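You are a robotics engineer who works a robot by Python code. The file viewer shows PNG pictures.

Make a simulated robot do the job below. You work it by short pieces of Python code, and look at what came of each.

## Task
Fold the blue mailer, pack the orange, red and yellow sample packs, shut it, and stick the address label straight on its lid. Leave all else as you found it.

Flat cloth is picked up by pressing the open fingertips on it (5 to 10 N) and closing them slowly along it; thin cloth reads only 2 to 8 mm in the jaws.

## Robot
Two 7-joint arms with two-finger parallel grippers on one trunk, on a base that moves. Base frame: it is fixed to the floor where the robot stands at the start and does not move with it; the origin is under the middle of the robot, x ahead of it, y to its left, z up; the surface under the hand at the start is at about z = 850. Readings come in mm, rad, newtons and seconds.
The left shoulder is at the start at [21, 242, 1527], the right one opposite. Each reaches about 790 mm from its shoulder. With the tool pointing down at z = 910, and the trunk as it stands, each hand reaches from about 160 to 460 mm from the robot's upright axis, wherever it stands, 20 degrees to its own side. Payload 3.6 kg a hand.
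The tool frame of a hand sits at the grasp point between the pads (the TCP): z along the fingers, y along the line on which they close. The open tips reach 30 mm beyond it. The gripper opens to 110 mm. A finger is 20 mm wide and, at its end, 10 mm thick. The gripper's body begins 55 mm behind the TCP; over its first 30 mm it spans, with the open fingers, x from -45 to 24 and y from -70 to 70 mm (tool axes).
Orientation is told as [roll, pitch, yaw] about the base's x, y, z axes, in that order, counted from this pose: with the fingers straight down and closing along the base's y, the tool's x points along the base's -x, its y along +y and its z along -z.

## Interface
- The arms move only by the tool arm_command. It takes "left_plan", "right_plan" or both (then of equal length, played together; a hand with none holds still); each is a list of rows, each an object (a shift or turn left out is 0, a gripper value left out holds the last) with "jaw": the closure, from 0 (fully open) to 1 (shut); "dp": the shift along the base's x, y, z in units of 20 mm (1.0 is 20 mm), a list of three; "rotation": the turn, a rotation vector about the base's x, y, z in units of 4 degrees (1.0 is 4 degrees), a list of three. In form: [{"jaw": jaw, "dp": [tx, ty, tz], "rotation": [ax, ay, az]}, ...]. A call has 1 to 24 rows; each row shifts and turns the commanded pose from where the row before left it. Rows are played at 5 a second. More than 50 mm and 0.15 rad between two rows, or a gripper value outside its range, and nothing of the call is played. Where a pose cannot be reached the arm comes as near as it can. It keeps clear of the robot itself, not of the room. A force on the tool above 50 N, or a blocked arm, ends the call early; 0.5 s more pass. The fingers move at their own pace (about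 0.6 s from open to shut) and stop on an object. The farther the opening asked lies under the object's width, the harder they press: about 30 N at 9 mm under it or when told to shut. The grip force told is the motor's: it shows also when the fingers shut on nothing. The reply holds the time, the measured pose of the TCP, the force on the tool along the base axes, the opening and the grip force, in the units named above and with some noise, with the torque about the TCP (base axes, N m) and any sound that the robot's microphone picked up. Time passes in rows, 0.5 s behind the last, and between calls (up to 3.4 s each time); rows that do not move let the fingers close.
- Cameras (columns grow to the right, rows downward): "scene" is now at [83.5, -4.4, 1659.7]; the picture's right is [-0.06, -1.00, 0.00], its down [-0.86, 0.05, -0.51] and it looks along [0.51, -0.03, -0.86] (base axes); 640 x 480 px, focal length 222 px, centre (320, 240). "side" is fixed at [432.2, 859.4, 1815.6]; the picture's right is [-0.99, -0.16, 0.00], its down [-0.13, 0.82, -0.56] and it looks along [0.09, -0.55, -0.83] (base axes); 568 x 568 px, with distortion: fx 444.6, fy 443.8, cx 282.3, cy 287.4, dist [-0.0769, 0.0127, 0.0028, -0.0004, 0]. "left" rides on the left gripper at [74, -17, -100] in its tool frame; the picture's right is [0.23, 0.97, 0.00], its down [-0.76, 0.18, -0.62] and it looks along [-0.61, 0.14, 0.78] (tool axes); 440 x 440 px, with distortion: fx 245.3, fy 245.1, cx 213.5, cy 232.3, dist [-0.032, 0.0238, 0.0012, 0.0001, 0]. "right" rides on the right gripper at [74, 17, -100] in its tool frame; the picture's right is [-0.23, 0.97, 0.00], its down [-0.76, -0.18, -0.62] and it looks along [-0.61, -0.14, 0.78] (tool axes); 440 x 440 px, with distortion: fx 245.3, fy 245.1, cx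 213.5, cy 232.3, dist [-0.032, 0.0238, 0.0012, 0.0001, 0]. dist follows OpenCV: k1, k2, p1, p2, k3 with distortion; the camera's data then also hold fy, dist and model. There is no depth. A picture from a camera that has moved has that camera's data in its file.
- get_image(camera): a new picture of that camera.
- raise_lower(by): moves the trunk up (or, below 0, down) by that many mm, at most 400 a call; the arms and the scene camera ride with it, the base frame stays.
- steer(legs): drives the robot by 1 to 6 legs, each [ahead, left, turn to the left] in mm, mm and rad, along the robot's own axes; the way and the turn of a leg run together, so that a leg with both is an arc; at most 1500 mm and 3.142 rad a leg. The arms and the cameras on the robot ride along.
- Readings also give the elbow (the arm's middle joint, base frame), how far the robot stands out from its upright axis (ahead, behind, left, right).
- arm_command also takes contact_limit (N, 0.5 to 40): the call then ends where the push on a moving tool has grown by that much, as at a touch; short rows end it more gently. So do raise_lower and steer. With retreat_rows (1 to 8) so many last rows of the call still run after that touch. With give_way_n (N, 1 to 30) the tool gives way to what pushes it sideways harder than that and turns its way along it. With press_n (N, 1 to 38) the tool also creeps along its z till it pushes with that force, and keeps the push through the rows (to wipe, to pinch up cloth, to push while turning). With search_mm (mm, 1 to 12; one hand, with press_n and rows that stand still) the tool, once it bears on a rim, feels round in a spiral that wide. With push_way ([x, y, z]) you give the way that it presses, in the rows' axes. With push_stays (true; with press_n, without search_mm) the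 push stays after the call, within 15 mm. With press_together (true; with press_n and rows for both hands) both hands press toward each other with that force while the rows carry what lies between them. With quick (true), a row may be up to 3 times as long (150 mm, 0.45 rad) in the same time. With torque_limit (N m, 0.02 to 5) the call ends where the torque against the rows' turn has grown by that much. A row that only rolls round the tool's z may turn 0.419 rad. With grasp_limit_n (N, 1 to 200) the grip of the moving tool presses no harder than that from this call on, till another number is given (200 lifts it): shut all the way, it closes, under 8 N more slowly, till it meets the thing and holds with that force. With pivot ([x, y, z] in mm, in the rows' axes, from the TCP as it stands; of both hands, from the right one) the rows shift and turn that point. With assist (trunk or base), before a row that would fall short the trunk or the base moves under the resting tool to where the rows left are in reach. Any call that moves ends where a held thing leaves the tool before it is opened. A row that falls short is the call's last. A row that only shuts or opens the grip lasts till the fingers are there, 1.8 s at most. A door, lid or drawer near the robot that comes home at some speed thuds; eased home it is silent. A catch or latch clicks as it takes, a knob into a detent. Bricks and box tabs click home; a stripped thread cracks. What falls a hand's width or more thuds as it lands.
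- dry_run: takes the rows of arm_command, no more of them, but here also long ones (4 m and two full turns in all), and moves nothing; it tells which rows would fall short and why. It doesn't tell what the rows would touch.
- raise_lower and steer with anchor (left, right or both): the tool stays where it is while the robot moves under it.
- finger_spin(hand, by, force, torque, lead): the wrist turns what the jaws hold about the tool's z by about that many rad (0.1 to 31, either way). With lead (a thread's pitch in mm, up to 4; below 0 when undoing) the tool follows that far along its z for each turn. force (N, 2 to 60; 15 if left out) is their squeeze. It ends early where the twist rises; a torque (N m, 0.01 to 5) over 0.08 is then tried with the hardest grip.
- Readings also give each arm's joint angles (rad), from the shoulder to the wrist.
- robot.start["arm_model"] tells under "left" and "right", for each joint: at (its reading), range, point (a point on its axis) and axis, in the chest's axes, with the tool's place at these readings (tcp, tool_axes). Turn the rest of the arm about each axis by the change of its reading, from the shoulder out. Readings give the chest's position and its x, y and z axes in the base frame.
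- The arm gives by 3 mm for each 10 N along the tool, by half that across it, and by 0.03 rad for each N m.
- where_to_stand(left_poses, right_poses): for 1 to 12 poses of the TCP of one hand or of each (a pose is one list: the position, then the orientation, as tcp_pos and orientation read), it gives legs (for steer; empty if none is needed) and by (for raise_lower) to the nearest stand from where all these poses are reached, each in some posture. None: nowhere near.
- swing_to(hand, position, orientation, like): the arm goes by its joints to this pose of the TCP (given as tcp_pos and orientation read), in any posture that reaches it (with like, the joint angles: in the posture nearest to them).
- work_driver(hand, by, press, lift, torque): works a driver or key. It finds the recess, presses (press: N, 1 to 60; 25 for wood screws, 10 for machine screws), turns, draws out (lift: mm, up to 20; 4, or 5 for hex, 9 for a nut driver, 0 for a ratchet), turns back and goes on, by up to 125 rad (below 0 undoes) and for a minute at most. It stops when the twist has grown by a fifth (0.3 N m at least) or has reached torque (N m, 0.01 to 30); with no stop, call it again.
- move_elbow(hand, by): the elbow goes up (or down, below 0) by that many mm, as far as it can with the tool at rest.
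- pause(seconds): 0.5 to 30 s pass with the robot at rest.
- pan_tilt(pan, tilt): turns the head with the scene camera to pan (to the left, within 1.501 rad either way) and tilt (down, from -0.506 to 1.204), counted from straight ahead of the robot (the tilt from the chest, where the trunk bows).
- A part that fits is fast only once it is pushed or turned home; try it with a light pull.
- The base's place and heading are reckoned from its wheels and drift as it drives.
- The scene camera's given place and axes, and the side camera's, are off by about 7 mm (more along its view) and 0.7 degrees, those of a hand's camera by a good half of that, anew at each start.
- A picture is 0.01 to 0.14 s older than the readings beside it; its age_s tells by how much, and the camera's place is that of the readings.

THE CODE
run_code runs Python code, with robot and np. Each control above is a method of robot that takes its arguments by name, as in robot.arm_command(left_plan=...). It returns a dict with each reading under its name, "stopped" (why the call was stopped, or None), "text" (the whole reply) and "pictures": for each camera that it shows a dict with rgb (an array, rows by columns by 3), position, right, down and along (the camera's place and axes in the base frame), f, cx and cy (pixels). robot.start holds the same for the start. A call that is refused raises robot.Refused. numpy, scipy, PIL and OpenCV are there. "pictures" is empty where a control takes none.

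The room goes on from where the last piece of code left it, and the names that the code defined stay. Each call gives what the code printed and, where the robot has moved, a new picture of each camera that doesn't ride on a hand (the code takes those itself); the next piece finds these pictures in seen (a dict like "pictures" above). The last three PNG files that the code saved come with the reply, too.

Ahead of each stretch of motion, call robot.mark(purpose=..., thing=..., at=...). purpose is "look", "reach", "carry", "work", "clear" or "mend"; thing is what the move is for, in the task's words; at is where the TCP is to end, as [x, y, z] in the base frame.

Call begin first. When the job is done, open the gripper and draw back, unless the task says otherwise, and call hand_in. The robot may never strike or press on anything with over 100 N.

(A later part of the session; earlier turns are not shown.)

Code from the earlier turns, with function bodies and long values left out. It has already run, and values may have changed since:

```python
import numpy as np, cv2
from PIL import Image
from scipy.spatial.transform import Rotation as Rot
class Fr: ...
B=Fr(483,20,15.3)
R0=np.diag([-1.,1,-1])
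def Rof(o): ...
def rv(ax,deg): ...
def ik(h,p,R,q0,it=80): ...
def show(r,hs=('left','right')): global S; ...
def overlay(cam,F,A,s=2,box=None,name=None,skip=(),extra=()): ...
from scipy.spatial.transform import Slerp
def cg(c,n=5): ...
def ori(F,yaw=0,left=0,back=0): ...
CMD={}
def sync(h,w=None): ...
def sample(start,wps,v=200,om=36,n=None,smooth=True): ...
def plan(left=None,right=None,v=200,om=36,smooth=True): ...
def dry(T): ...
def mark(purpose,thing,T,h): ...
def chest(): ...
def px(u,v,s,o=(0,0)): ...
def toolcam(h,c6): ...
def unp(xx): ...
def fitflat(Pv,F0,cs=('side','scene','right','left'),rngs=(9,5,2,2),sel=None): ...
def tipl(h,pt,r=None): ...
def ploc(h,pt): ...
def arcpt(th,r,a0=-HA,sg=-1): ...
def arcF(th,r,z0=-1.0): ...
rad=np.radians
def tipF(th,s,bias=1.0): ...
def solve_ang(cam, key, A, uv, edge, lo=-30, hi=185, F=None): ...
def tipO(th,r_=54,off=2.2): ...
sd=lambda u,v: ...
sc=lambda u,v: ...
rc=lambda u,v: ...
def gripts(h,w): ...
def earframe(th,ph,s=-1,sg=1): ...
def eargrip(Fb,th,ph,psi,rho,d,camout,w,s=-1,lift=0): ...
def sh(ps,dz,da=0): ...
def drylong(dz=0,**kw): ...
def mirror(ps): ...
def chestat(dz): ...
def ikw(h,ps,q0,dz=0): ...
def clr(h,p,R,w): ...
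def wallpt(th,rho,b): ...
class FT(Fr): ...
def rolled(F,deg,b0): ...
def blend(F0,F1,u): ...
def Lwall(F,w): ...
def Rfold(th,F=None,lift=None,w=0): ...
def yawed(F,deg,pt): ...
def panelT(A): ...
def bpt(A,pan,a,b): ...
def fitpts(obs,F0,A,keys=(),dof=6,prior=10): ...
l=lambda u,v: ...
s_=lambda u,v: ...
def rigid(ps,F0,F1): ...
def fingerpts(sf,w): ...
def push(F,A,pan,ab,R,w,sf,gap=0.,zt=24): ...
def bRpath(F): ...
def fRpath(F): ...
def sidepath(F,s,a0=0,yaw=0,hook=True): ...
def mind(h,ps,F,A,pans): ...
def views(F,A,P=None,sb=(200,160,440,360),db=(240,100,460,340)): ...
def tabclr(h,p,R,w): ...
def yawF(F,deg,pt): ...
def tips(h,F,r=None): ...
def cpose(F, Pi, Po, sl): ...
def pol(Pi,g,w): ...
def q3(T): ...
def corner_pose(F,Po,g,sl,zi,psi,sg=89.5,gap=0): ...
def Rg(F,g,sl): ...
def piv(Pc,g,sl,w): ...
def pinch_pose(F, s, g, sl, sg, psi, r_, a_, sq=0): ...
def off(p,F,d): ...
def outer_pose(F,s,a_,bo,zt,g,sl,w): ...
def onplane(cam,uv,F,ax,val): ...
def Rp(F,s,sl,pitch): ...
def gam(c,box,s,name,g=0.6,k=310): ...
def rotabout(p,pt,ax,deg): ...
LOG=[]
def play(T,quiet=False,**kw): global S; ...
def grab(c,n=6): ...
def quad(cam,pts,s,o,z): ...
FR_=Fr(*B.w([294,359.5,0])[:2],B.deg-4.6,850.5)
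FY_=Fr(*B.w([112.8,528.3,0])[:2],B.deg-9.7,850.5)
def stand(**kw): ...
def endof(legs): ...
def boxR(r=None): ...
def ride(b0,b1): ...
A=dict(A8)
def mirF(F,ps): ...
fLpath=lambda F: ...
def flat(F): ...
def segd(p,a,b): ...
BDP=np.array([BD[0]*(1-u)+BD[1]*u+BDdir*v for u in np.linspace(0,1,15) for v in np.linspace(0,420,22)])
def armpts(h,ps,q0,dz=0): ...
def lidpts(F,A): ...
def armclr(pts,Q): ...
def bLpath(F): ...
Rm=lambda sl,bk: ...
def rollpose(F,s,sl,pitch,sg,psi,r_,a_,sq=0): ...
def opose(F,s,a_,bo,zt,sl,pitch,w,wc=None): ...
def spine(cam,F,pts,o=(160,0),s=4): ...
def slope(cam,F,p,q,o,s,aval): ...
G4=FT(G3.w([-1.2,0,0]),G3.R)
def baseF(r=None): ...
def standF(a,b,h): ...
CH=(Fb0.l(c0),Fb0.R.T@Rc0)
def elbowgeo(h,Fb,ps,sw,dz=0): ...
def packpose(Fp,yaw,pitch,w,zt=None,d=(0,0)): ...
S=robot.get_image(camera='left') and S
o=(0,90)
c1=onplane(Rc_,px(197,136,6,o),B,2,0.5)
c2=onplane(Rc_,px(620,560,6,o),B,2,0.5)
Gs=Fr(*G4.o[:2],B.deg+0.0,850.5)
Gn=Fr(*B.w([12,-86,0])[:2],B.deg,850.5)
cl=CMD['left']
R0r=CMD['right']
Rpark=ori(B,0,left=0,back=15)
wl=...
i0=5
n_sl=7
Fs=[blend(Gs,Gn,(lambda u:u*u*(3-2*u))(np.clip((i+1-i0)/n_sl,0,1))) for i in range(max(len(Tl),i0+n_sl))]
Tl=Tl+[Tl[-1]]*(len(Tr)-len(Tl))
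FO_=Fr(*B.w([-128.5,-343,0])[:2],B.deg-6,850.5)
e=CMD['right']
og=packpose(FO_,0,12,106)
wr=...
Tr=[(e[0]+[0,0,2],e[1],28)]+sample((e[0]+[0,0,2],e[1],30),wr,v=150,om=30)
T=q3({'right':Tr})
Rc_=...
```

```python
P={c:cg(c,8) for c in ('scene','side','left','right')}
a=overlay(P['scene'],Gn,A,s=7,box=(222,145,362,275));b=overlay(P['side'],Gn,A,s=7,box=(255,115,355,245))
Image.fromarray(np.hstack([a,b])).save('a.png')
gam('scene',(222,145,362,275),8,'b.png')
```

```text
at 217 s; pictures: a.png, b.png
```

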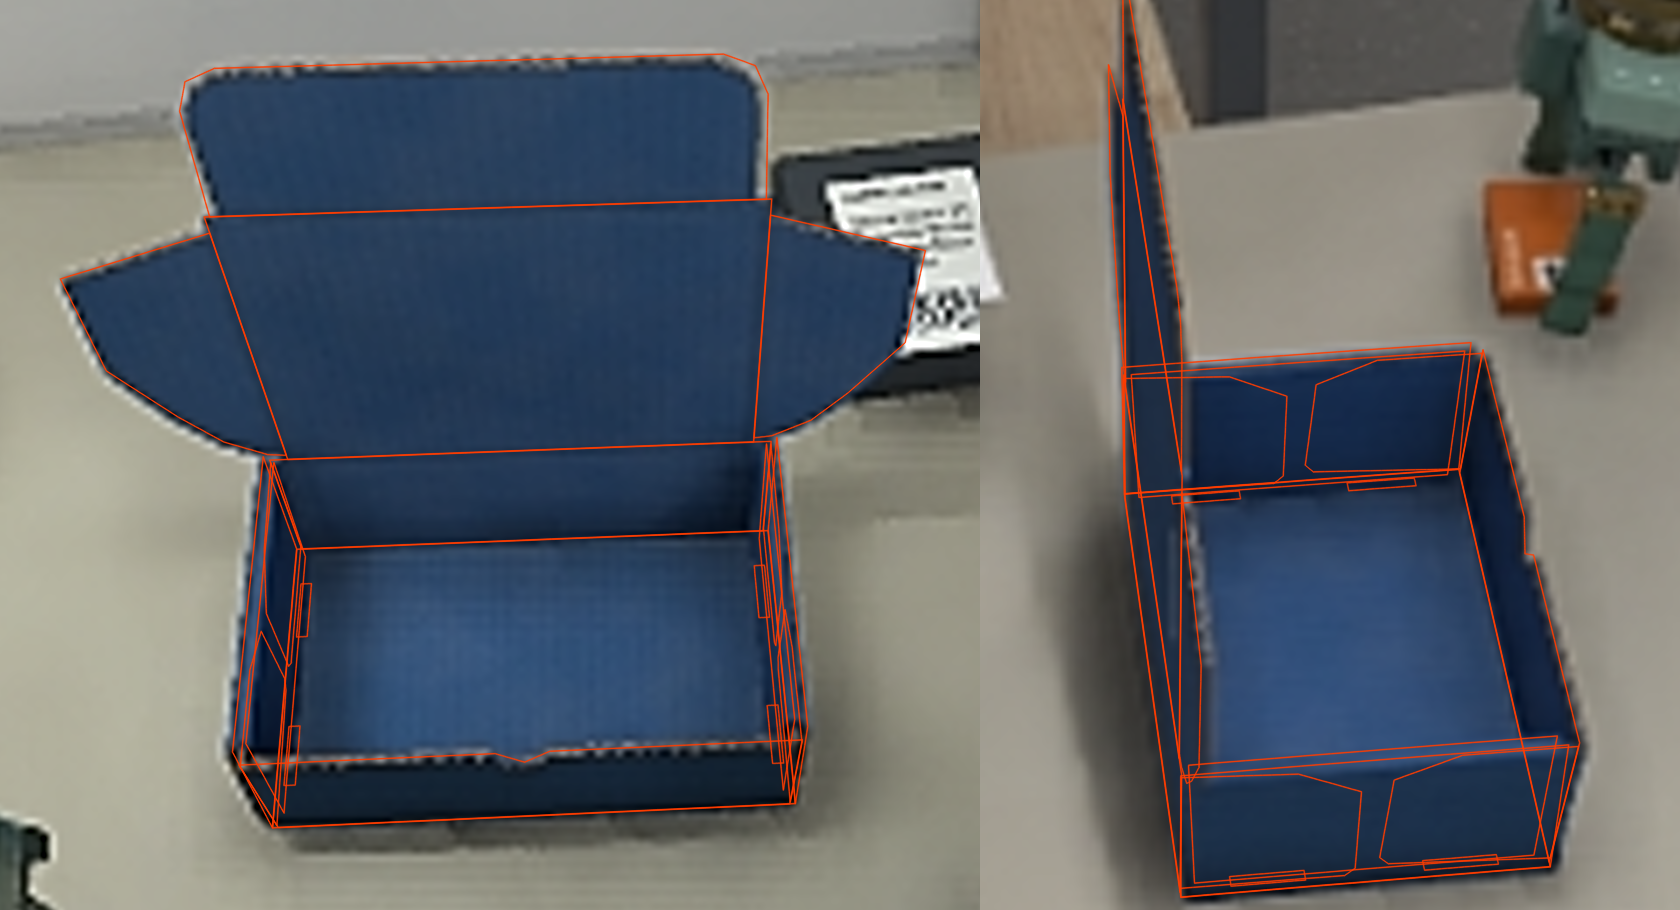

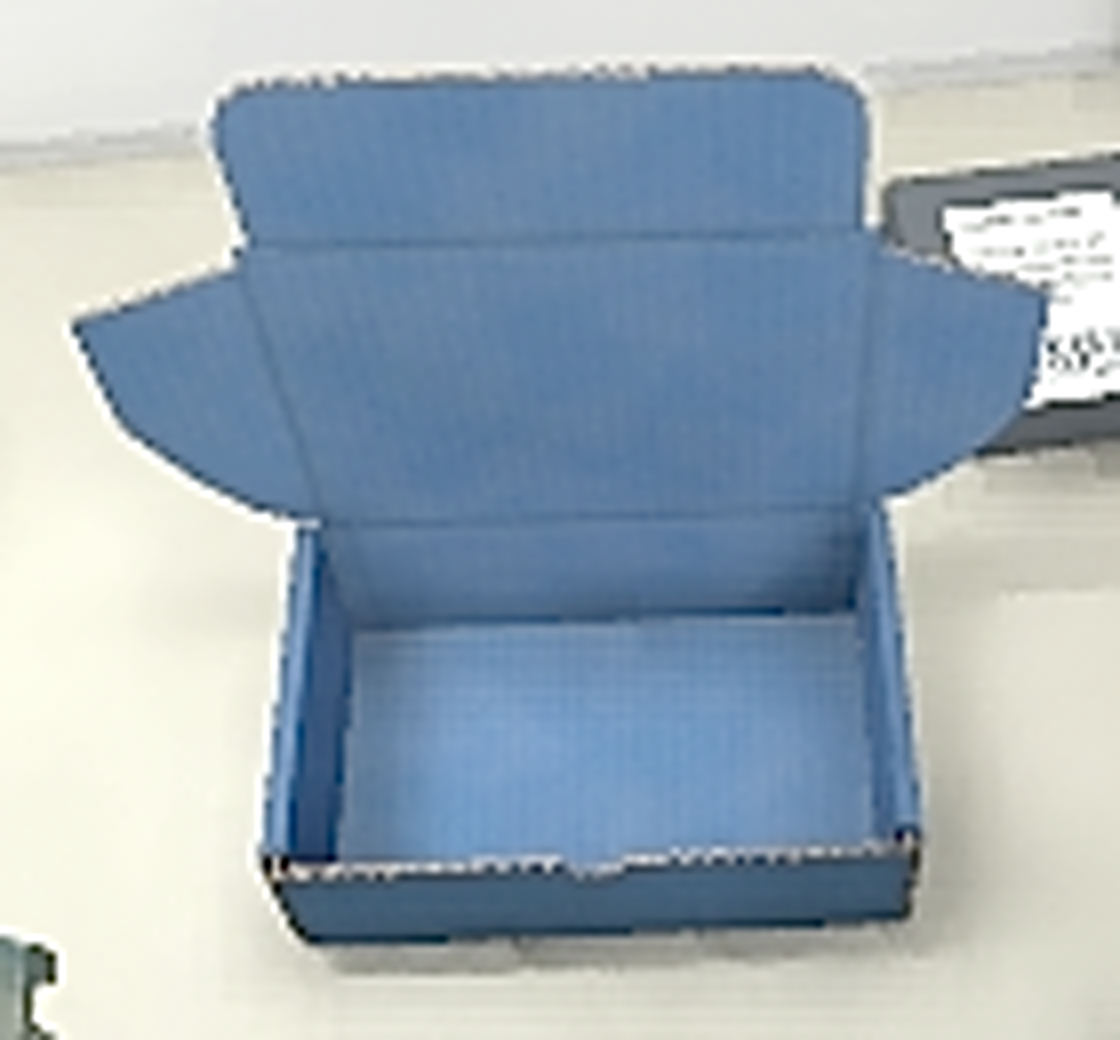

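```python
Gn=Fr(*B.w([11,-85,0])[:2],B.deg,850.5)
g=(CMD['right'][0]+B.R@[1,-0.5,-2],CMD['right'][1],92)
T={'right':[g,(g[0],g[1],70),(g[0],g[1],70)]}
mark('reach','orange sample pack',T,'right');r=play(T,grasp_limit_n=20)
print(tips('right',FO_))
def placeF(a,b,yaw=0,dz=2.6): return Fr(*Gn.w([a,b,0])[:2],Gn.deg+yaw,850.5+dz)
if 78<r['right_opening']<88 and r['right_finger_force']>10:
    g=CMD['right'];pl=rigid(g,FO_,placeF(-28,-30))
    mid=lambda u,z:(np.r_[(g[0]*(1-u)+pl[0]*u)[:2],850+z],Slerp([0,1],Rot.from_matrix([g[1],pl[1]]))(u).as_matrix(),70)
    way=[mid(0.03,75),mid(0.3,122),mid(0.75,130),mid(0.99,112),(pl[0]+[0,0,30],pl[1],70),pl]
    T=plan(right=way,v=150,om=30)
    print([min(mind('right',(p[0],p[1],84),Gn,A,['lid','dR','b','f','oR','iR']).values()) for p in T['right']]);print([np.round(Gn.l(p[0])).tolist() for p in T['right']])
    if dry(T):
        mark('carry','orange sample pack',T,'right');play(T)
        P={c:cg(c) for c in ('scene','side','left','right')};overlay(P['right'],Gn,A,s=2,name='a.png');print(tips('right',Gn))
```

```text
t 218.0 stopped None
left B [-159.3  103.1  135.9] rpy [  0.6 -16.2  -0.4] F [-0.1 -0.5 -0.5] M [-0.06  0.02 -0.02] open 34.2 0.0 elb [-460.  177.  190.] q [-0.16  0.22 -0.17  2.37  0.99 -2.36  1.16]
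right B [-133.5 -342.5   34.8] rpy [  0.2 -11.9  -6.1] F [ 0.6 -0.1  0.4] M [-0.03  0.03  0.01] open 83.1 16.6 elb [-371. -545.  247.] q [ 0.18  0.68 -0.79  1.98  0.93 -1.74  1.51]
  > right joints allow a turn about the tool's z of: [2.094, -5.236]
  > stops so far: 2, the hardest at 51 N
  right meas-cmd [0.2 0.3 1.4] [ 0.2  0.1 -0. ]
{'+tip': [1.2, 41.6, 5.1], '-tip': [1.1, -41.5, 4.8], '+mid': [-5.0, 41.5, 34.4], '-mid': [-5.1, -41.6, 34.2]}
[99.8, 93.0, 78.3, 54.0, 33.2, 24.9, 25.4, 26.9, 24.5, 21.5, 26.8, 21.7, 22.0, 16.4]
[[-144.0, -257.0, 49.0], [-141.0, -251.0, 76.0], [-133.0, -235.0, 97.0], [-121.0, -210.0, 114.0], [-109.0, -185.0, 122.0], [-97.0, -160.0, 125.0], [-83.0, -133.0, 128.0], [-70.0, -106.0, 129.0], [-57.0, -79.0, 129.0], [-42.0, -48.0, 122.0], [-34.0, -32.0, 110.0], [-33.0, -31.0, 81.0], [-33.0, -30.0, 50.0], [-33.0, -30.0, 36.0]]
14 rows: every row is in reach
t 221.2 stopped None
left B [-159.2  103.2  135.9] rpy [  0.6 -16.2  -0.4] F [ 0.9 -0.6  0.3] M [-0.04  0.   -0.01] open 34.2 0.1 elb [-460.  179.  191.] q [-0.15  0.22 -0.17  2.37  1.   -2.37  1.16]
right B [ -21.9 -114.2   38.1] rpy [  0.1 -12.   -0.2] F [ 0.7 -0.2  0.4] M [-0.03  0.01 -0.04] open 83.0 16.1 elb [-235. -340.  252.] q [ 0.66  0.   -1.07  1.24  0.9  -1.74  1.52]
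  > right joints allow a turn about the tool's z of: [1.571, -4.712]
  > stops so far: 2, the hardest at 51 N
  right meas-cmd [0.3 1.2 2.1] [ 0.1 -0.  -0.2]
{'+tip': [-26.5, 12.4, 8.3], '-tip': [-26.8, -70.6, 8.2], '+mid': [-32.8, 12.3, 37.7], '-mid': [-33.1, -70.7, 37.5]}
at 221 s; pictures: scene, side, a.png
```

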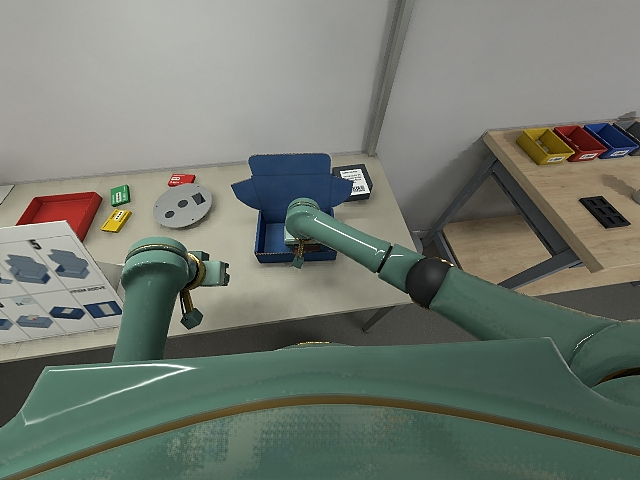

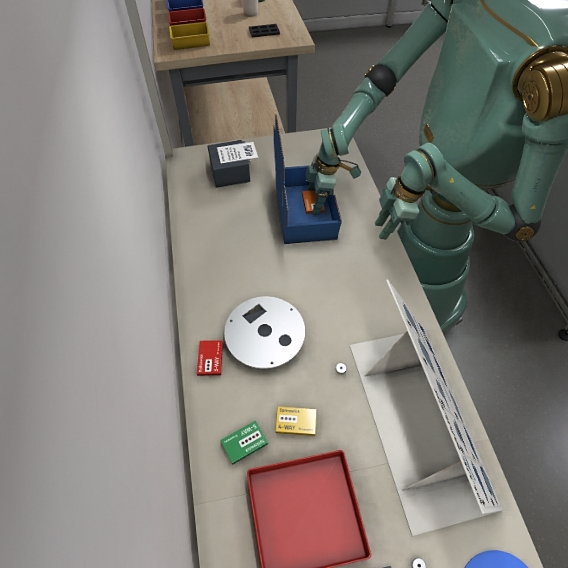

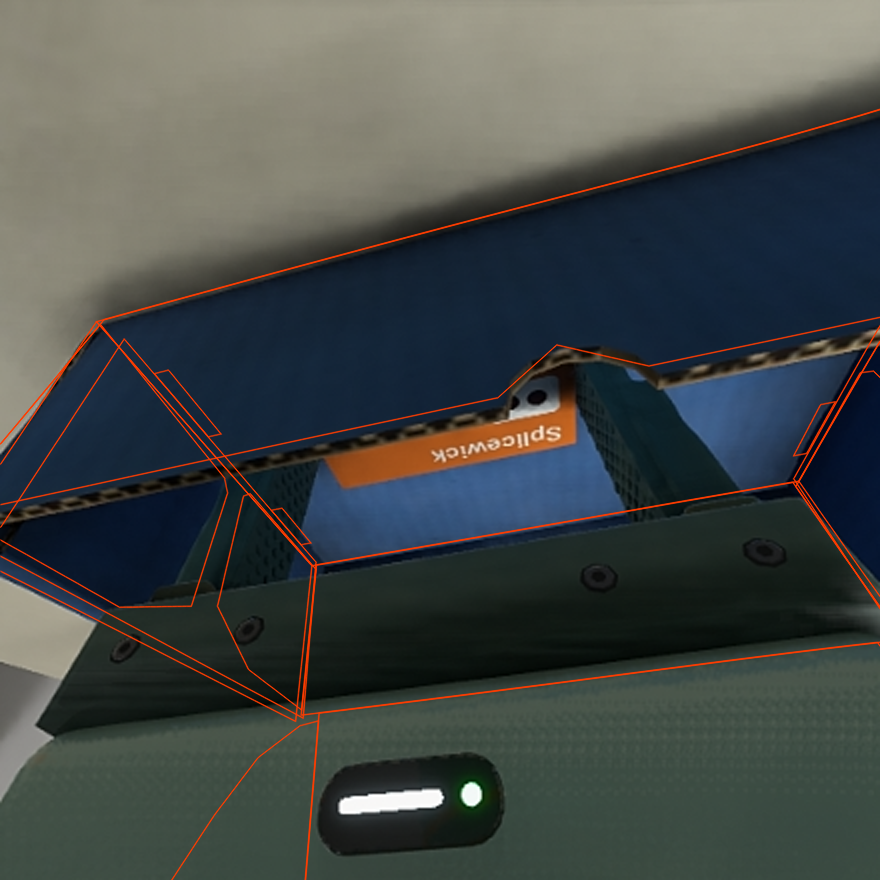

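```python
c=CMD['right']
way=[(c[0]+[0,0,40],c[1],97),(c[0]+B.R@[-2,12,88],c[1],97),(B.w([-30,-45,150]),Rp(B,1,0,16),100)]
T={'right':[(c[0]+[0,0,-1.8],c[1],70),(c[0]+[0,0,-1.8],c[1],97),(c[0]+[0,0,0],c[1],97)]+sample((c[0],c[1],97),way,v=150)}
print([min(mind('right',p,Gn,A,['lid','dR','dL','b','f','iL','iR']).values()) for p in T['right']])
def legs_to(pts):
    x0,y0,t0=S['robot x, y, heading'];out=[]
    for a,b,h in pts:
        p=B.w([a,b,0]);th=rad(B.deg+h);d=Rot.from_euler('z',-t0).apply([p[0]-x0,p[1]-y0,0])[:2];dt=th-t0
        V=np.eye(2) if abs(dt)<1e-5 else np.array([[np.sin(dt),-(1-np.cos(dt))],[1-np.cos(dt),np.sin(dt)]])/dt
        v=np.linalg.solve(V,d);out.append([float(v[0]),float(v[1]),float(dt)]);x0,y0,t0=p[0],p[1],th
    return out
if dry(T):
    mark('clear','orange sample pack',T,'right');play(T)
    legs=legs_to([(-470,15,35),(-462,165,70)]);print(legs,endof(legs))
    # the parked left hand against the board along that way
    Fb=baseF();G_=np.vstack(list(gripts('left',34).values()))@CMD['left'][1].T+CMD['left'][0];Gl=Fb.l(G_)
    for u in np.linspace(0,1,9):
        f=standF(-465+8*abs(np.sin(2*np.pi*u)),-126+291*u,70*u);Q=B.l(f.w(Gl));print(round(u,2),round(np.linalg.norm(Q[:,None]-BDP[None],axis=2).min()),end=' | ')
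    gam('scene',(222,145,362,275),6,'a.png')
```

```text
[15.0, 15.0, 15.5, 15.5, 15.5, 24.0, 39.7, 51.8, 51.1, 46.6]
10 rows: every row is in reach
t 223.9 stopped None
left B [-159.2  103.   135.8] rpy [  0.6 -16.1  -0.4] F [ 1.  -0.5 -0.8] M [ 0.01  0.01 -0.05] open 34.2 0.0 elb [-461.  179.  188.] q [-0.16  0.22 -0.17  2.37  0.99 -2.36  1.16]
right B [-31.2 -43.6 151.2] rpy [  0.  -16.2  -0.3] F [-0.3  0.6 -0.2] M [ 0.02 -0.01  0.05] open 99.7 0.0 elb [-221. -292.  274.] q [ 0.74 -0.16 -1.03  1.38  1.03 -2.15  1.81]
  > right joints allow a turn about the tool's z of: [0.698, -4.887]
  > stops so far: 2, the hardest at 51 N
  right meas-cmd [-1.2  1.4  1.2] [-0.  -0.2 -0.3]
[[37.97506354750574, 138.0414303328634, 0.6079006137531477], [125.82026396942103, 86.30299709650484, 0.6108652381980153]] (array([-462.,  165.]), np.float64(70.0))
0.0 205 | 0.12 141 | 0.25 95 | 0.38 109 | 0.5 149 | 0.62 188 | 0.75 233 | 0.88 285 | 1.0 341 |
at 224 s; pictures: scene, side, a.png
```

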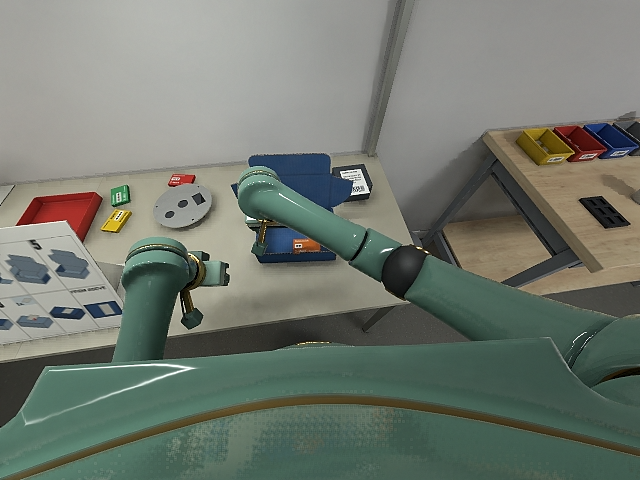

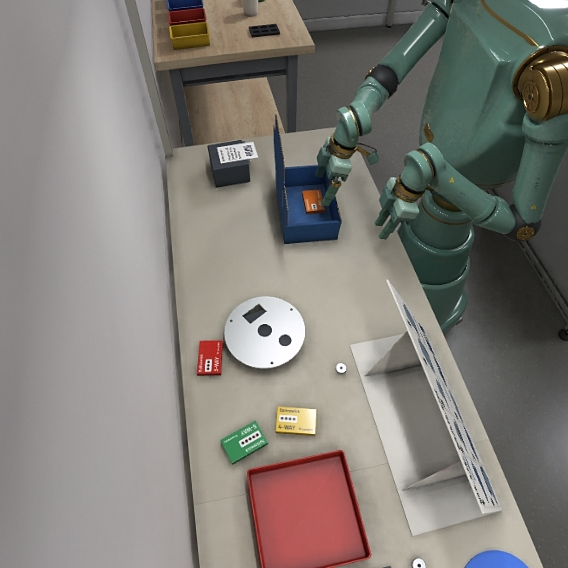

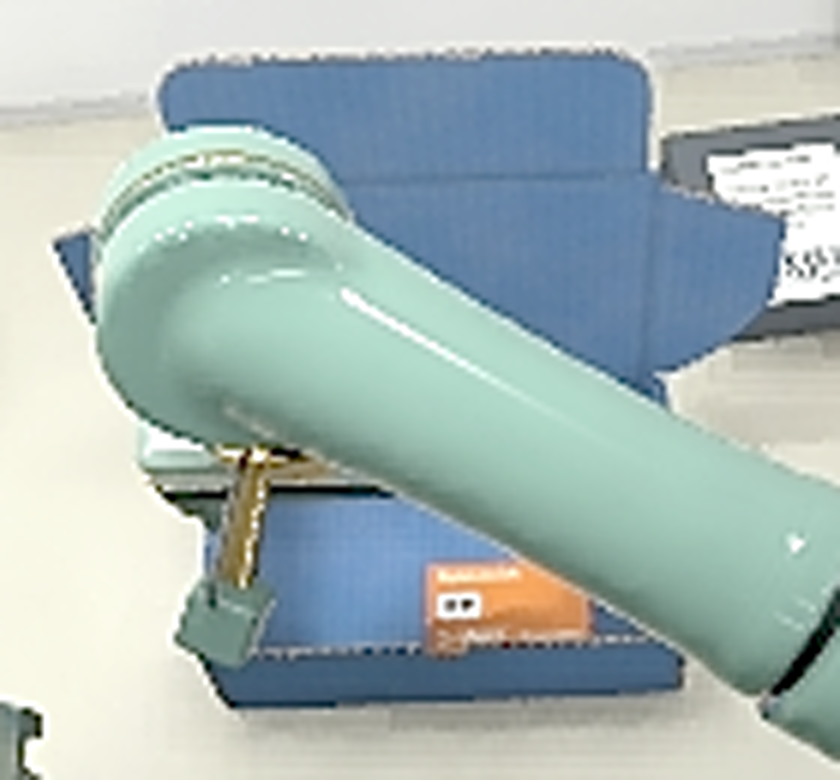

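```python
def simq(h,items,q0):
    out=[]
    for Fb,ps in items:
        c=Fb.w(CH[0]);Rc=Fb.R@CH[1];q0,e,pts=ik(h,Rc.T@(ps[0]-c),Rc.T@ps[1],q0);out.append((q0,e,B.l(pts@Rc.T+c)))
    return out
def tp(p,yaw,pitch,w=100,sl=0): return (B.w(p),B.R@rv([0,1,0],-sl)@rv([0,0,1],yaw)@rv([0,1,0],-pitch)@R0,w)
def report(items,q0,every=1):
    LP=lidpts(Gn,A);res=simq('right',items,q0)
    for i,((Fb,ps),(q,e,pts)) in enumerate(zip(items,res)):
        if i%every==0 or i==len(items)-1: print(np.round(B.l(ps[0])),np.round(q,2),round(e,3),'D',round(np.linalg.norm(pts[5]-pts[1])),'elb',np.round(pts[3]),'bd',armclr(pts,BDP),'lid',armclr(pts,LP))
    return res[-1][0]
c=CMD['right'];F1=standF(-470,15,35);F2=standF(-462,165,70)
it=[(standF(-465-5*u,-126+141*u,35*u),c) for u in (0.25,0.5,0.75,1)]
w1=[tp([0,110,125],0,20),tp([130,215,105],-2,23)];it+=[(F1,p) for p in sample(c,w1,n=5)]
it+=[(standF(-470+8*u,15+150*u,35+35*u),w1[-1]) for u in (0.25,0.5,0.75,1)]
rg=packpose(FR_,0,24,104);it+=[(F2,p) for p in sample(w1[-1],[tp([255,345,90],-4,24),rg],n=3)]
q=report(it,S['right_joint angles']);print('-- red carry')
rp=rigid(rg,FR_,placeF(31,-30))
w2=[tp([272,352,82],-4,24),tp([150,240,95],-3,24),tp([40,140,112],0,24),tp([22,40,125],0,24),tp([24,-95,125],0,24),rp]
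q=report([(F2,p) for p in sample(rg,w2,n=12)],q);print('-- to yellow')
yg=packpose(FY_,90,22,104)
w3=[tp([22,-100,125],0,22),tp([15,40,128],15,22),tp([45,180,115],40,22),tp([100,370,100],68,22),tp([110,490,85],80,22),yg]
q=report([(F2,p) for p in sample(rp,w3,n=12)],q);print('-- yellow carry')
yp=rigid(yg,FY_,placeF(-6,56))
w4=[tp([110,495,85],80,22),tp([90,330,100],82,22),tp([15,170,115],86,22,sl=8),tp([0,-25,125],90,22,sl=8),yp]
q=report([(F2,p) for p in sample(yg,w4,n=12)],q)
```

```text
[-30. -45. 150.] [ 0.65  0.06 -0.91  1.64  1.12 -2.3   1.92] 0.0 D 453 elb [-207. -293.  251.] bd 364 lid 125
[-30. -45. 150.] [ 0.51  0.28 -0.77  1.89  1.22 -2.42  2.03] 0.0 D 400 elb [-192. -295.  235.] bd 364 lid 125
[-30. -45. 150.] [ 0.34  0.51 -0.6   2.11  1.3  -2.43  2.11] 0.0 D 348 elb [-176. -302.  237.] bd 364 lid 125
[-30. -45. 150.] [ 0.07  0.77 -0.39  2.29  1.3  -2.28  2.13] 0.0 D 301 elb [-156. -317.  267.] bd 364 lid 125
[-25.  -2. 143.] [ 0.2   0.65 -0.5   2.2   1.26 -2.35  2.17] 0.001 D 326 elb [-149. -272.  247.] bd 320 lid 122
[ -9.  78. 130.] [ 0.39  0.45 -0.65  1.95  1.12 -2.33  2.15] 0.0 D 385 elb [-137. -194.  234.] bd 240 lid 119
[ 19. 145. 119.] [ 0.56  0.3  -0.74  1.65  0.98 -2.18  2.06] 0.001 D 450 elb [-122. -129.  245.] bd 172 lid 114
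[ 87. 195. 109.] [ 0.79  0.2  -0.8   1.21  0.86 -1.86  1.85] 0.0 D 527 elb [-95. -70. 284.] bd 143 lid 86
[130. 215. 105.] [ 0.93  0.12 -0.84  0.87  0.8  -1.64  1.69] 0.0 D 569 elb [-86. -32. 316.] bd 150 lid 80
[130. 215. 105.] [ 0.7   0.44 -0.7   1.33  0.91 -1.84  1.86] 0.001 D 509 elb [-55. -50. 282.] bd 150 lid 56
[130. 215. 105.] [ 0.44  0.74 -0.55  1.64  1.03 -1.88  1.99] 0.0 D 453 elb [-26. -60. 285.] bd 150 lid 37
[130. 215. 105.] [ 0.06  1.06 -0.36  1.86  1.1  -1.72  2.12] 0.0 D 405 elb [ 13. -63. 336.] bd 150 lid 24
[130. 215. 105.] [-0.56  1.72 -0.34  2.02  0.95 -1.03  2.55] 0.0 D 369 elb [ 83.  47. 512.] bd 150 lid 118
[180. 273. 103.] [-0.22  1.21 -0.15  1.76  1.13 -1.49  2.08] 0.0 D 427 elb [ 49.  12. 380.] bd 155 lid 43
[256. 346.  90.] [ 0.34  0.94 -0.33  1.24  1.03 -1.52  1.74] 0.0 D 523 elb [ 38. 106. 324.] bd 182 lid 53
[282. 360.  35.] [ 0.54  0.78 -0.41  0.8   0.87 -1.26  1.51] 0.0 D 575 elb [ 22. 166. 309.] bd 159 lid 98
-- red carry
[277. 356.  72.] [ 0.46  0.87 -0.36  1.03  0.96 -1.43  1.61] 0.001 D 551 elb [ 32. 136. 317.] bd 176 lid 79
[249. 331.  88.] [ 0.26  0.97 -0.29  1.31  1.04 -1.52  1.77] 0.0 D 512 elb [ 37.  88. 325.] bd 185 lid 40
[198. 284.  91.] [-0.1   1.13 -0.19  1.65  1.09 -1.5   2.  ] 0.0 D 451 elb [ 42.  25. 356.] bd 165 lid 26
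[146. 236.  96.] [-0.54  1.29 -0.01  1.92  1.04 -1.4   2.24] 0.0 D 392 elb [ 51. -12. 410.] bd 143 lid 61
[ 91. 198. 102.] [-0.98  1.28  0.28  2.15  0.93 -1.42  2.4 ] 0.0 D 336 elb [ 40. -44. 430.] bd 139 lid 66
[ 47. 155. 110.] [-1.12  1.02  0.39  2.33  0.81 -1.52  2.31] 0.0 D 291 elb [ -14. -104.  410.] bd 164 lid 79
[ 31.  98. 119.] [-1.12  0.52  0.56  2.41  0.75 -1.51  1.82] 0.0 D 271 elb [-146. -163.  369.] bd 219 lid 106
[ 21.  35. 125.] [-1.12  0.14  0.76  2.41  0.81 -1.4   1.34] 0.0 D 271 elb [-257. -165.  356.] bd 281 lid 95
[ 20. -38. 125.] [-1.1  -0.08  0.99  2.3   0.98 -1.28  0.89] 0.0 D 299 elb [-321. -147.  351.] bd 313 lid 95
[ 24. -93. 125.] [-1.12 -0.12  1.1   2.17  1.13 -1.19  0.65] 0.0 D 333 elb [-331. -147.  360.] bd 313 lid 90
[  28. -112.   81.] [-1.05 -0.11  1.07  2.    1.09 -1.08  0.51] 0.0 D 374 elb [-325. -138.  340.] bd 313 lid 88
[  30. -115.   38.] [-0.97 -0.1   1.04  1.86  1.02 -0.99  0.42] 0.0 D 406 elb [-317. -126.  318.] bd 313 lid 84
-- to yellow
[  27. -112.   84.] [-1.06 -0.1   1.08  2.01  1.11 -1.1   0.52] 0.0 D 372 elb [-323. -140.  342.] bd 313 lid 85
[ 20. -94. 126.] [-1.12 -0.11  1.12  2.16  1.19 -1.24  0.62] 0.0 D 334 elb [-329. -149.  361.] bd 313 lid 88
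[ 13. -28. 128.] [-1.07 -0.1   1.02  2.31  1.09 -1.33  0.7 ] 0.0 D 297 elb [-325. -142.  346.] bd 313 lid 95
[ 17.  49. 128.] [-0.97 -0.01  0.9   2.4   1.01 -1.49  0.82] 0.0 D 272 elb [-292. -133.  315.] bd 288 lid 91
[ 29. 116. 122.] [-0.85  0.14  0.77  2.38  0.99 -1.58  0.81] 0.0 D 277 elb [-240. -121.  289.] bd 238 lid 90
[ 45. 182. 115.] [-0.71  0.31  0.64  2.3   1.02 -1.63  0.78] 0.001 D 298 elb [-181.  -96.  267.] bd 190 lid 99
[ 64. 247. 110.] [-0.52  0.46  0.51  2.18  1.05 -1.67  0.74] 0.001 D 331 elb [-125.  -56.  252.] bd 148 lid 96
[ 84. 312. 105.] [-0.31  0.58  0.35  2.    1.1  -1.66  0.65] 0.001 D 373 elb [-78.  -8. 247.] bd 121 lid 83
[102. 377.  99.] [-0.07  0.64  0.18  1.79  1.14 -1.62  0.49] 0.001 D 422 elb [-43.  49. 249.] bd 114 lid 69
[109. 451.  93.] [ 0.21  0.62 -0.    1.54  1.13 -1.59  0.35] 0.001 D 473 elb [-29. 119. 251.] bd 99 lid 73
[111. 503.  72.] [ 0.41  0.54 -0.11  1.27  1.07 -1.49  0.18] 0.001 D 518 elb [-32. 174. 257.] bd 79 lid 102
[111. 517.  36.] [ 0.47  0.48 -0.14  1.08  1.   -1.34  0.05] 0.0 D 545 elb [-41. 198. 257.] bd 70 lid 122
-- yellow carry
[111. 506.  70.] [ 0.42  0.53 -0.11  1.25  1.06 -1.49  0.17] 0.0 D 521 elb [-34. 179. 257.] bd 77 lid 105
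[108. 467.  91.] [ 0.28  0.61 -0.04  1.46  1.15 -1.58  0.24] 0.0 D 486 elb [-27. 135. 254.] bd 96 lid 78
[103. 401.  96.] [ 0.02  0.69  0.09  1.68  1.24 -1.57  0.26] 0.0 D 445 elb [-26.  67. 259.] bd 121 lid 58
[ 91. 334. 100.] [-0.27  0.74  0.27  1.86  1.3  -1.51  0.23] 0.0 D 405 elb [-36.  -2. 274.] bd 140 lid 54
[ 68. 277. 105.] [-0.55  0.69  0.42  2.05  1.26 -1.45  0.18] 0.001 D 362 elb [-64. -59. 289.] bd 155 lid 60
[ 37. 222. 111.] [-0.78  0.57  0.55  2.22  1.19 -1.39  0.08] 0.001 D 320 elb [-112. -109.  306.] bd 183 lid 77
[ 14. 165. 115.] [-0.99  0.42  0.66  2.32  1.16 -1.27 -0.11] 0.001 D 295 elb [-167. -148.  334.] bd 228 lid 80
[  3.  94. 120.] [-1.12  0.22  0.82  2.3   1.33 -1.21 -0.46] 0.0 D 298 elb [-233. -168.  359.] bd 297 lid 62
[ -2.  21. 123.] [-1.11  0.02  1.01  2.2   1.59 -1.34 -0.81] 0.0 D 324 elb [-289. -159.  356.] bd 313 lid 64
[ -0. -24. 125.] [-1.12 -0.02  1.1   2.1   1.72 -1.4  -0.98] 0.0 D 349 elb [-300. -159.  361.] bd 313 lid 62
[  3. -38.  80.] [-1.06  0.05  1.05  1.92  1.73 -1.42 -1.04] 0.0 D 394 elb [-277. -155.  344.] bd 313 lid 45
[  5. -40.  38.] [-0.98  0.09  1.    1.76  1.71 -1.41 -1.1 ] 0.0 D 427 elb [-261. -145.  323.] bd 313 lid 32
at 224 s; pictures: none, as the robot has not moved
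```

```python
def drive(pts,anchor=None,purpose='reach',thing='',at=None):
    global S
    b0=list(S['robot x, y, heading']);legs=legs_to(pts);keep={h:CMD[h] for h in CMD if anchor in (h,'both')}
    robot.mark(purpose=purpose,thing=thing,at=[float(v) for v in (CMD['right'][0] if at is None else at)])
    r=robot.steer(legs=legs,**({'anchor':anchor} if anchor else {}));LOG.append(r['text']);show(r)
    ride(b0,r['robot x, y, heading']);CMD.update(keep)
    for h in CMD: print(' ',h,'meas-cmd',np.round((np.array(r[h+'_tcp_pos'])-CMD[h][0])@B.R,1),np.round(np.degrees(Rot.from_matrix(Rof(r[h+'_orientation'])@CMD[h][1].T).as_rotvec())@B.R,1))
    x,y,t=r['robot x, y, heading'];print('base B',np.round(B.l([x,y,850])[:2],1),round(np.degrees(t)-B.deg,1))
    return r
r=drive([(-470,25,33)],'right',thing='red sample pack')
w1=[tp([-5,105,128],0,20),tp([90,235,105],-2,24)]
T=plan(right=w1,v=170);print([min(mind('right',p,Gn,A,['lid','dL','iL']).values()) for p in T['right']]);dry(T)
```

```text
t 229.0 stopped None
left B [-336.   378.4  136.4] rpy [  0.6 -16.2  32.3] F [ 0.9  0.3 -0.4] M [-0.02 -0.    0.02] open 34.2 0.0 elb [-630.  281.  192.] q [-0.15  0.22 -0.17  2.37  1.   -2.37  1.16]
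right B [-30.6 -47.6 150.7] rpy [  0.2 -15.9  -0.3] F [ 0.8 -0.  -0.3] M [-0.05 -0.01  0.01] open 99.7 0.0 elb [-160. -320.  271.] q [ 0.1   0.79 -0.41  2.3   1.31 -2.26  2.11]
  > stops so far: 2, the hardest at 51 N
  left meas-cmd [-4.2  1.   0.4] [0.  0.  0.3]
  right meas-cmd [-0.6 -2.6  0.7] [ 0.2  0.1 -0.2]
base B [-466.9   20.3] 32.5
[42.0, 46.2, 51.5, 29.9, 26.7, 43.7, 57.5, 54.1, 61.0, 78.2, 89.1]
11 rows: every row is in reach
at 229 s; pictures: scene, side
```

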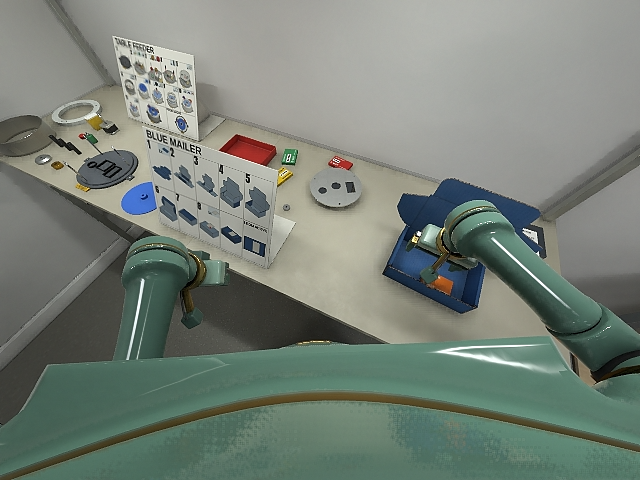

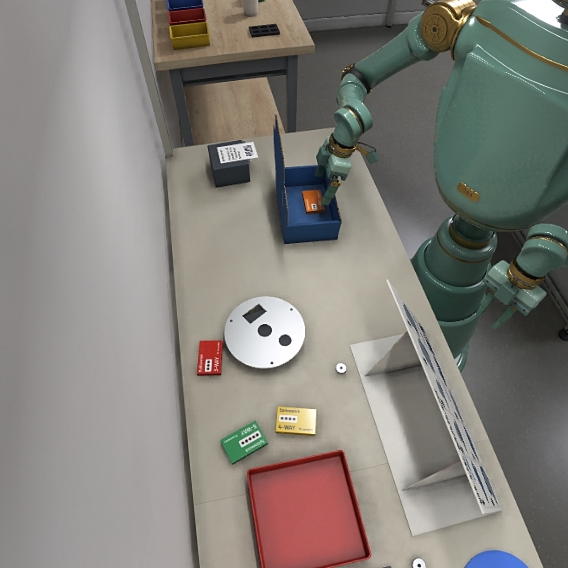

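```python
sync('right');sync('left')
c=CMD['right'];F1=baseF();ST=(-462,215,60);F2=standF(*ST)
w1=[tp([-5,105,128],0,20),tp([95,245,105],-2,24)];it=[(F1,p) for p in sample(c,w1,n=6)]
it+=[(standF(-467+5*u,20+195*u,32.5+27.5*u),w1[-1]) for u in np.linspace(0.125,1,8)]
rg=packpose(FR_,0,25,104);it+=[(F2,p) for p in sample(w1[-1],[tp([255,345,90],-4,25),rg],n=6)]
q=report(it,S['right_joint angles'],2);print('-- red carry')
rp=rigid(rg,FR_,placeF(31,-30))
w2=[tp([272,352,82],-4,25),tp([150,240,95],-3,25),tp([42,140,112],0,25),tp([24,40,122],0,25),tp([24,-95,122],0,25),rp]
q=report([(F2,p) for p in sample(rg,w2,n=24)],q,2);print('-- to yellow')
w3=[tp([22,-100,122],0,22),tp([15,40,125],15,22),tp([45,180,115],40,22),tp([100,370,100],68,22),tp([110,490,85],80,22),yg]
q=report([(F2,p) for p in sample(rp,w3,n=24)],q,3);print('-- yellow carry')
w4=[tp([110,495,85],80,22),tp([90,330,100],82,22),tp([15,170,115],86,22,sl=8),tp([0,-25,122],90,22,sl=8),yp]
q=report([(F2,p) for p in sample(yg,w4,n=24)],q,3)
```

```text
[-29. -14. 146.] [ 0.21  0.67 -0.52  2.22  1.28 -2.34  2.16] 0.0 D 320 elb [-155. -284.  251.] bd 333 lid 126
[ -3. 113. 127.] [ 0.49  0.35 -0.73  1.81  1.05 -2.28  2.12] 0.001 D 416 elb [-135. -160.  237.] bd 204 lid 124
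[ 70. 221. 109.] [ 0.83  0.1  -0.88  1.13  0.82 -1.84  1.88] 0.0 D 538 elb [-106.  -48.  290.] bd 110 lid 109
[ 95. 245. 105.] [ 0.83  0.17 -0.86  1.11  0.82 -1.8   1.86] 0.001 D 540 elb [-88. -21. 292.] bd 102 lid 100
[ 95. 245. 105.] [ 0.63  0.46 -0.73  1.49  0.92 -1.95  1.99] 0.0 D 480 elb [-64. -30. 269.] bd 102 lid 81
[ 95. 245. 105.] [ 0.39  0.73 -0.6   1.77  1.02 -1.95  2.09] 0.0 D 425 elb [-40. -36. 277.] bd 102 lid 62
[ 95. 245. 105.] [ 0.06  1.04 -0.44  1.99  1.05 -1.78  2.2 ] 0.001 D 377 elb [ -6. -36. 330.] bd 102 lid 41
[123. 263. 105.] [-0.06  1.17 -0.36  1.95  1.06 -1.61  2.18] 0.0 D 385 elb [ 16.  -9. 365.] bd 110 lid 45
[215. 320.  99.] [ 0.32  0.95 -0.43  1.5   1.04 -1.61  1.84] 0.0 D 480 elb [ 17.  66. 321.] bd 163 lid 35
[272. 355.  63.] [ 0.59  0.76 -0.5   0.99  0.88 -1.39  1.55] 0.001 D 556 elb [ 13. 146. 309.] bd 162 lid 92
[281. 361.  35.] [ 0.67  0.68 -0.54  0.76  0.81 -1.23  1.45] 0.001 D 579 elb [  8. 176. 308.] bd 146 lid 109
-- red carry
[280. 359.  54.] [ 0.64  0.72 -0.52  0.88  0.85 -1.32  1.49] 0.0 D 568 elb [ 12. 161. 309.] bd 156 lid 100
[261. 342.  86.] [ 0.5   0.83 -0.46  1.18  0.95 -1.5   1.63] 0.0 D 531 elb [ 17. 115. 312.] bd 173 lid 66
[218. 302.  90.] [ 0.25  0.97 -0.4   1.5   1.02 -1.55  1.82] 0.0 D 479 elb [ 15.  52. 322.] bd 171 lid 30
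[166. 255.  93.] [-0.05  1.14 -0.32  1.8   1.03 -1.51  2.02] 0.0 D 420 elb [ 14.  -6. 358.] bd 146 lid 41
[118. 215.  99.] [-0.37  1.33 -0.24  2.03  0.96 -1.41  2.24] 0.0 D 368 elb [ 21. -35. 411.] bd 137 lid 63
[ 67. 178. 106.] [-0.75  1.68 -0.2   2.23  0.76 -1.23  2.67] 0.0 D 318 elb [ 53.  -0. 496.] bd 147 lid 100
[ 40. 131. 113.] [-0.64  1.84 -0.57  2.34  0.49 -1.15  2.97] 0.001 D 288 elb [ 59.  22. 535.] bd 187 lid 105
[ 29.  72. 120.] [-0.06  1.84 -1.29  2.37  0.26 -1.08  2.97] 0.0 D 280 elb [ 38. -21. 552.] bd 244 lid 93
[ 21.  10. 122.] [ 0.4   1.91 -1.88  2.33 -0.01 -0.95  2.97] 0.0 D 292 elb [  9. -61. 567.] bd 306 lid 93
[ 21. -60. 122.] [ 0.71  2.04 -2.27  2.2  -0.31 -0.74  2.97] 0.0 D 325 elb [ -31. -101.  579.] bd 312 lid 96
[ 25. -99. 120.] [ 0.86  2.11 -2.41  2.09 -0.48 -0.6   2.97] 0.001 D 352 elb [ -57. -122.  580.] bd 312 lid 91
[  28. -114.   58.] [ 0.96  1.93 -2.54  1.94 -0.37 -0.59  2.97] 0.11 D 389 elb [ -23. -105.  535.] bd 312 lid 69
[  29. -115.   38.] [ 0.94  1.84 -2.54  1.9  -0.29 -0.61  2.97] 0.163 D 398 elb [ -6. -90. 521.] bd 312 lid 59
-- to yellow
[  28. -114.   60.] [ 0.96  1.94 -2.54  1.93 -0.38 -0.58  2.97] 0.1 D 389 elb [ -25. -106.  537.] bd 312 lid 69
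[ 19. -85. 123.] [ 0.8   2.11 -2.34  2.13 -0.45 -0.55  2.89] 0.0 D 343 elb [ -52. -116.  588.] bd 312 lid 89
[ 13.  24. 125.] [ 0.6   1.97 -2.02  2.34 -0.07 -0.78  2.63] 0.0 D 290 elb [-10. -81. 573.] bd 309 lid 93
[ 30. 120. 120.] [ 0.51  1.84 -1.68  2.34  0.25 -0.81  2.22] 0.0 D 289 elb [ 17. -57. 544.] bd 234 lid 85
[ 55. 214. 112.] [ 0.51  1.66 -1.4   2.21  0.63 -0.81  1.68] 0.0 D 321 elb [ 37. -32. 500.] bd 168 lid 90
[ 82. 308. 106.] [ 0.61  1.44 -1.26  1.99  1.01 -0.86  1.14] 0.0 D 376 elb [ 51.   7. 444.] bd 122 lid 93
[106. 403.  97.] [ 0.78  1.17 -1.23  1.68  1.28 -0.95  0.68] 0.0 D 445 elb [ 57.  74. 395.] bd 116 lid 75
[110. 495.  82.] [ 0.9   0.88 -1.23  1.32  1.43 -1.01  0.36] 0.0 D 510 elb [ 44. 159. 361.] bd 115 lid 113
[111. 517.  36.] [ 0.88  0.72 -1.23  1.06  1.43 -0.91  0.2 ] 0.0 D 547 elb [ 22. 197. 335.] bd 97 lid 135
-- yellow carry
[111. 513.  53.] [ 0.89  0.77 -1.23  1.15  1.42 -0.95  0.26] 0.0 D 536 elb [ 30. 186. 344.] bd 103 lid 133
[108. 457.  92.] [ 0.85  1.01 -1.23  1.48  1.42 -0.99  0.39] 0.0 D 483 elb [ 53. 121. 375.] bd 122 lid 89
[ 97. 360.  98.] [ 0.71  1.3  -1.24  1.77  1.36 -0.82  0.4 ] 0.0 D 426 elb [ 56.  40. 417.] bd 133 lid 82
[ 67. 276. 106.] [ 0.56  1.55 -1.3   2.02  1.06 -0.62  0.55] 0.0 D 368 elb [ 45. -14. 471.] bd 156 lid 87
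[ 25. 197. 113.] [ 0.49  1.74 -1.51  2.24  0.39 -0.51  1.03] 0.0 D 315 elb [ 30. -43. 521.] bd 201 lid 79
[  3. 103. 118.] [ 0.68  1.93 -1.95  2.26 -0.31 -0.35  1.41] 0.0 D 308 elb [ -4. -80. 558.] bd 287 lid 63
[ -2.   3. 121.] [ 1.11  2.24 -2.36  2.11 -0.85  0.06  1.42] 0.0 D 347 elb [ -97. -151.  564.] bd 312 lid 64
[  2. -35.  96.] [ 1.32  2.3  -2.46  1.92 -0.92  0.33  1.26] 0.0 D 392 elb [-121. -167.  532.] bd 312 lid 47
[  5. -40.  38.] [ 1.81  2.51 -2.53  1.71 -1.6   0.79  1.43] 0.0 D 439 elb [-182. -178.  425.] bd 312 lid 32
at 229 s; pictures: none, as the robot has not moved
```

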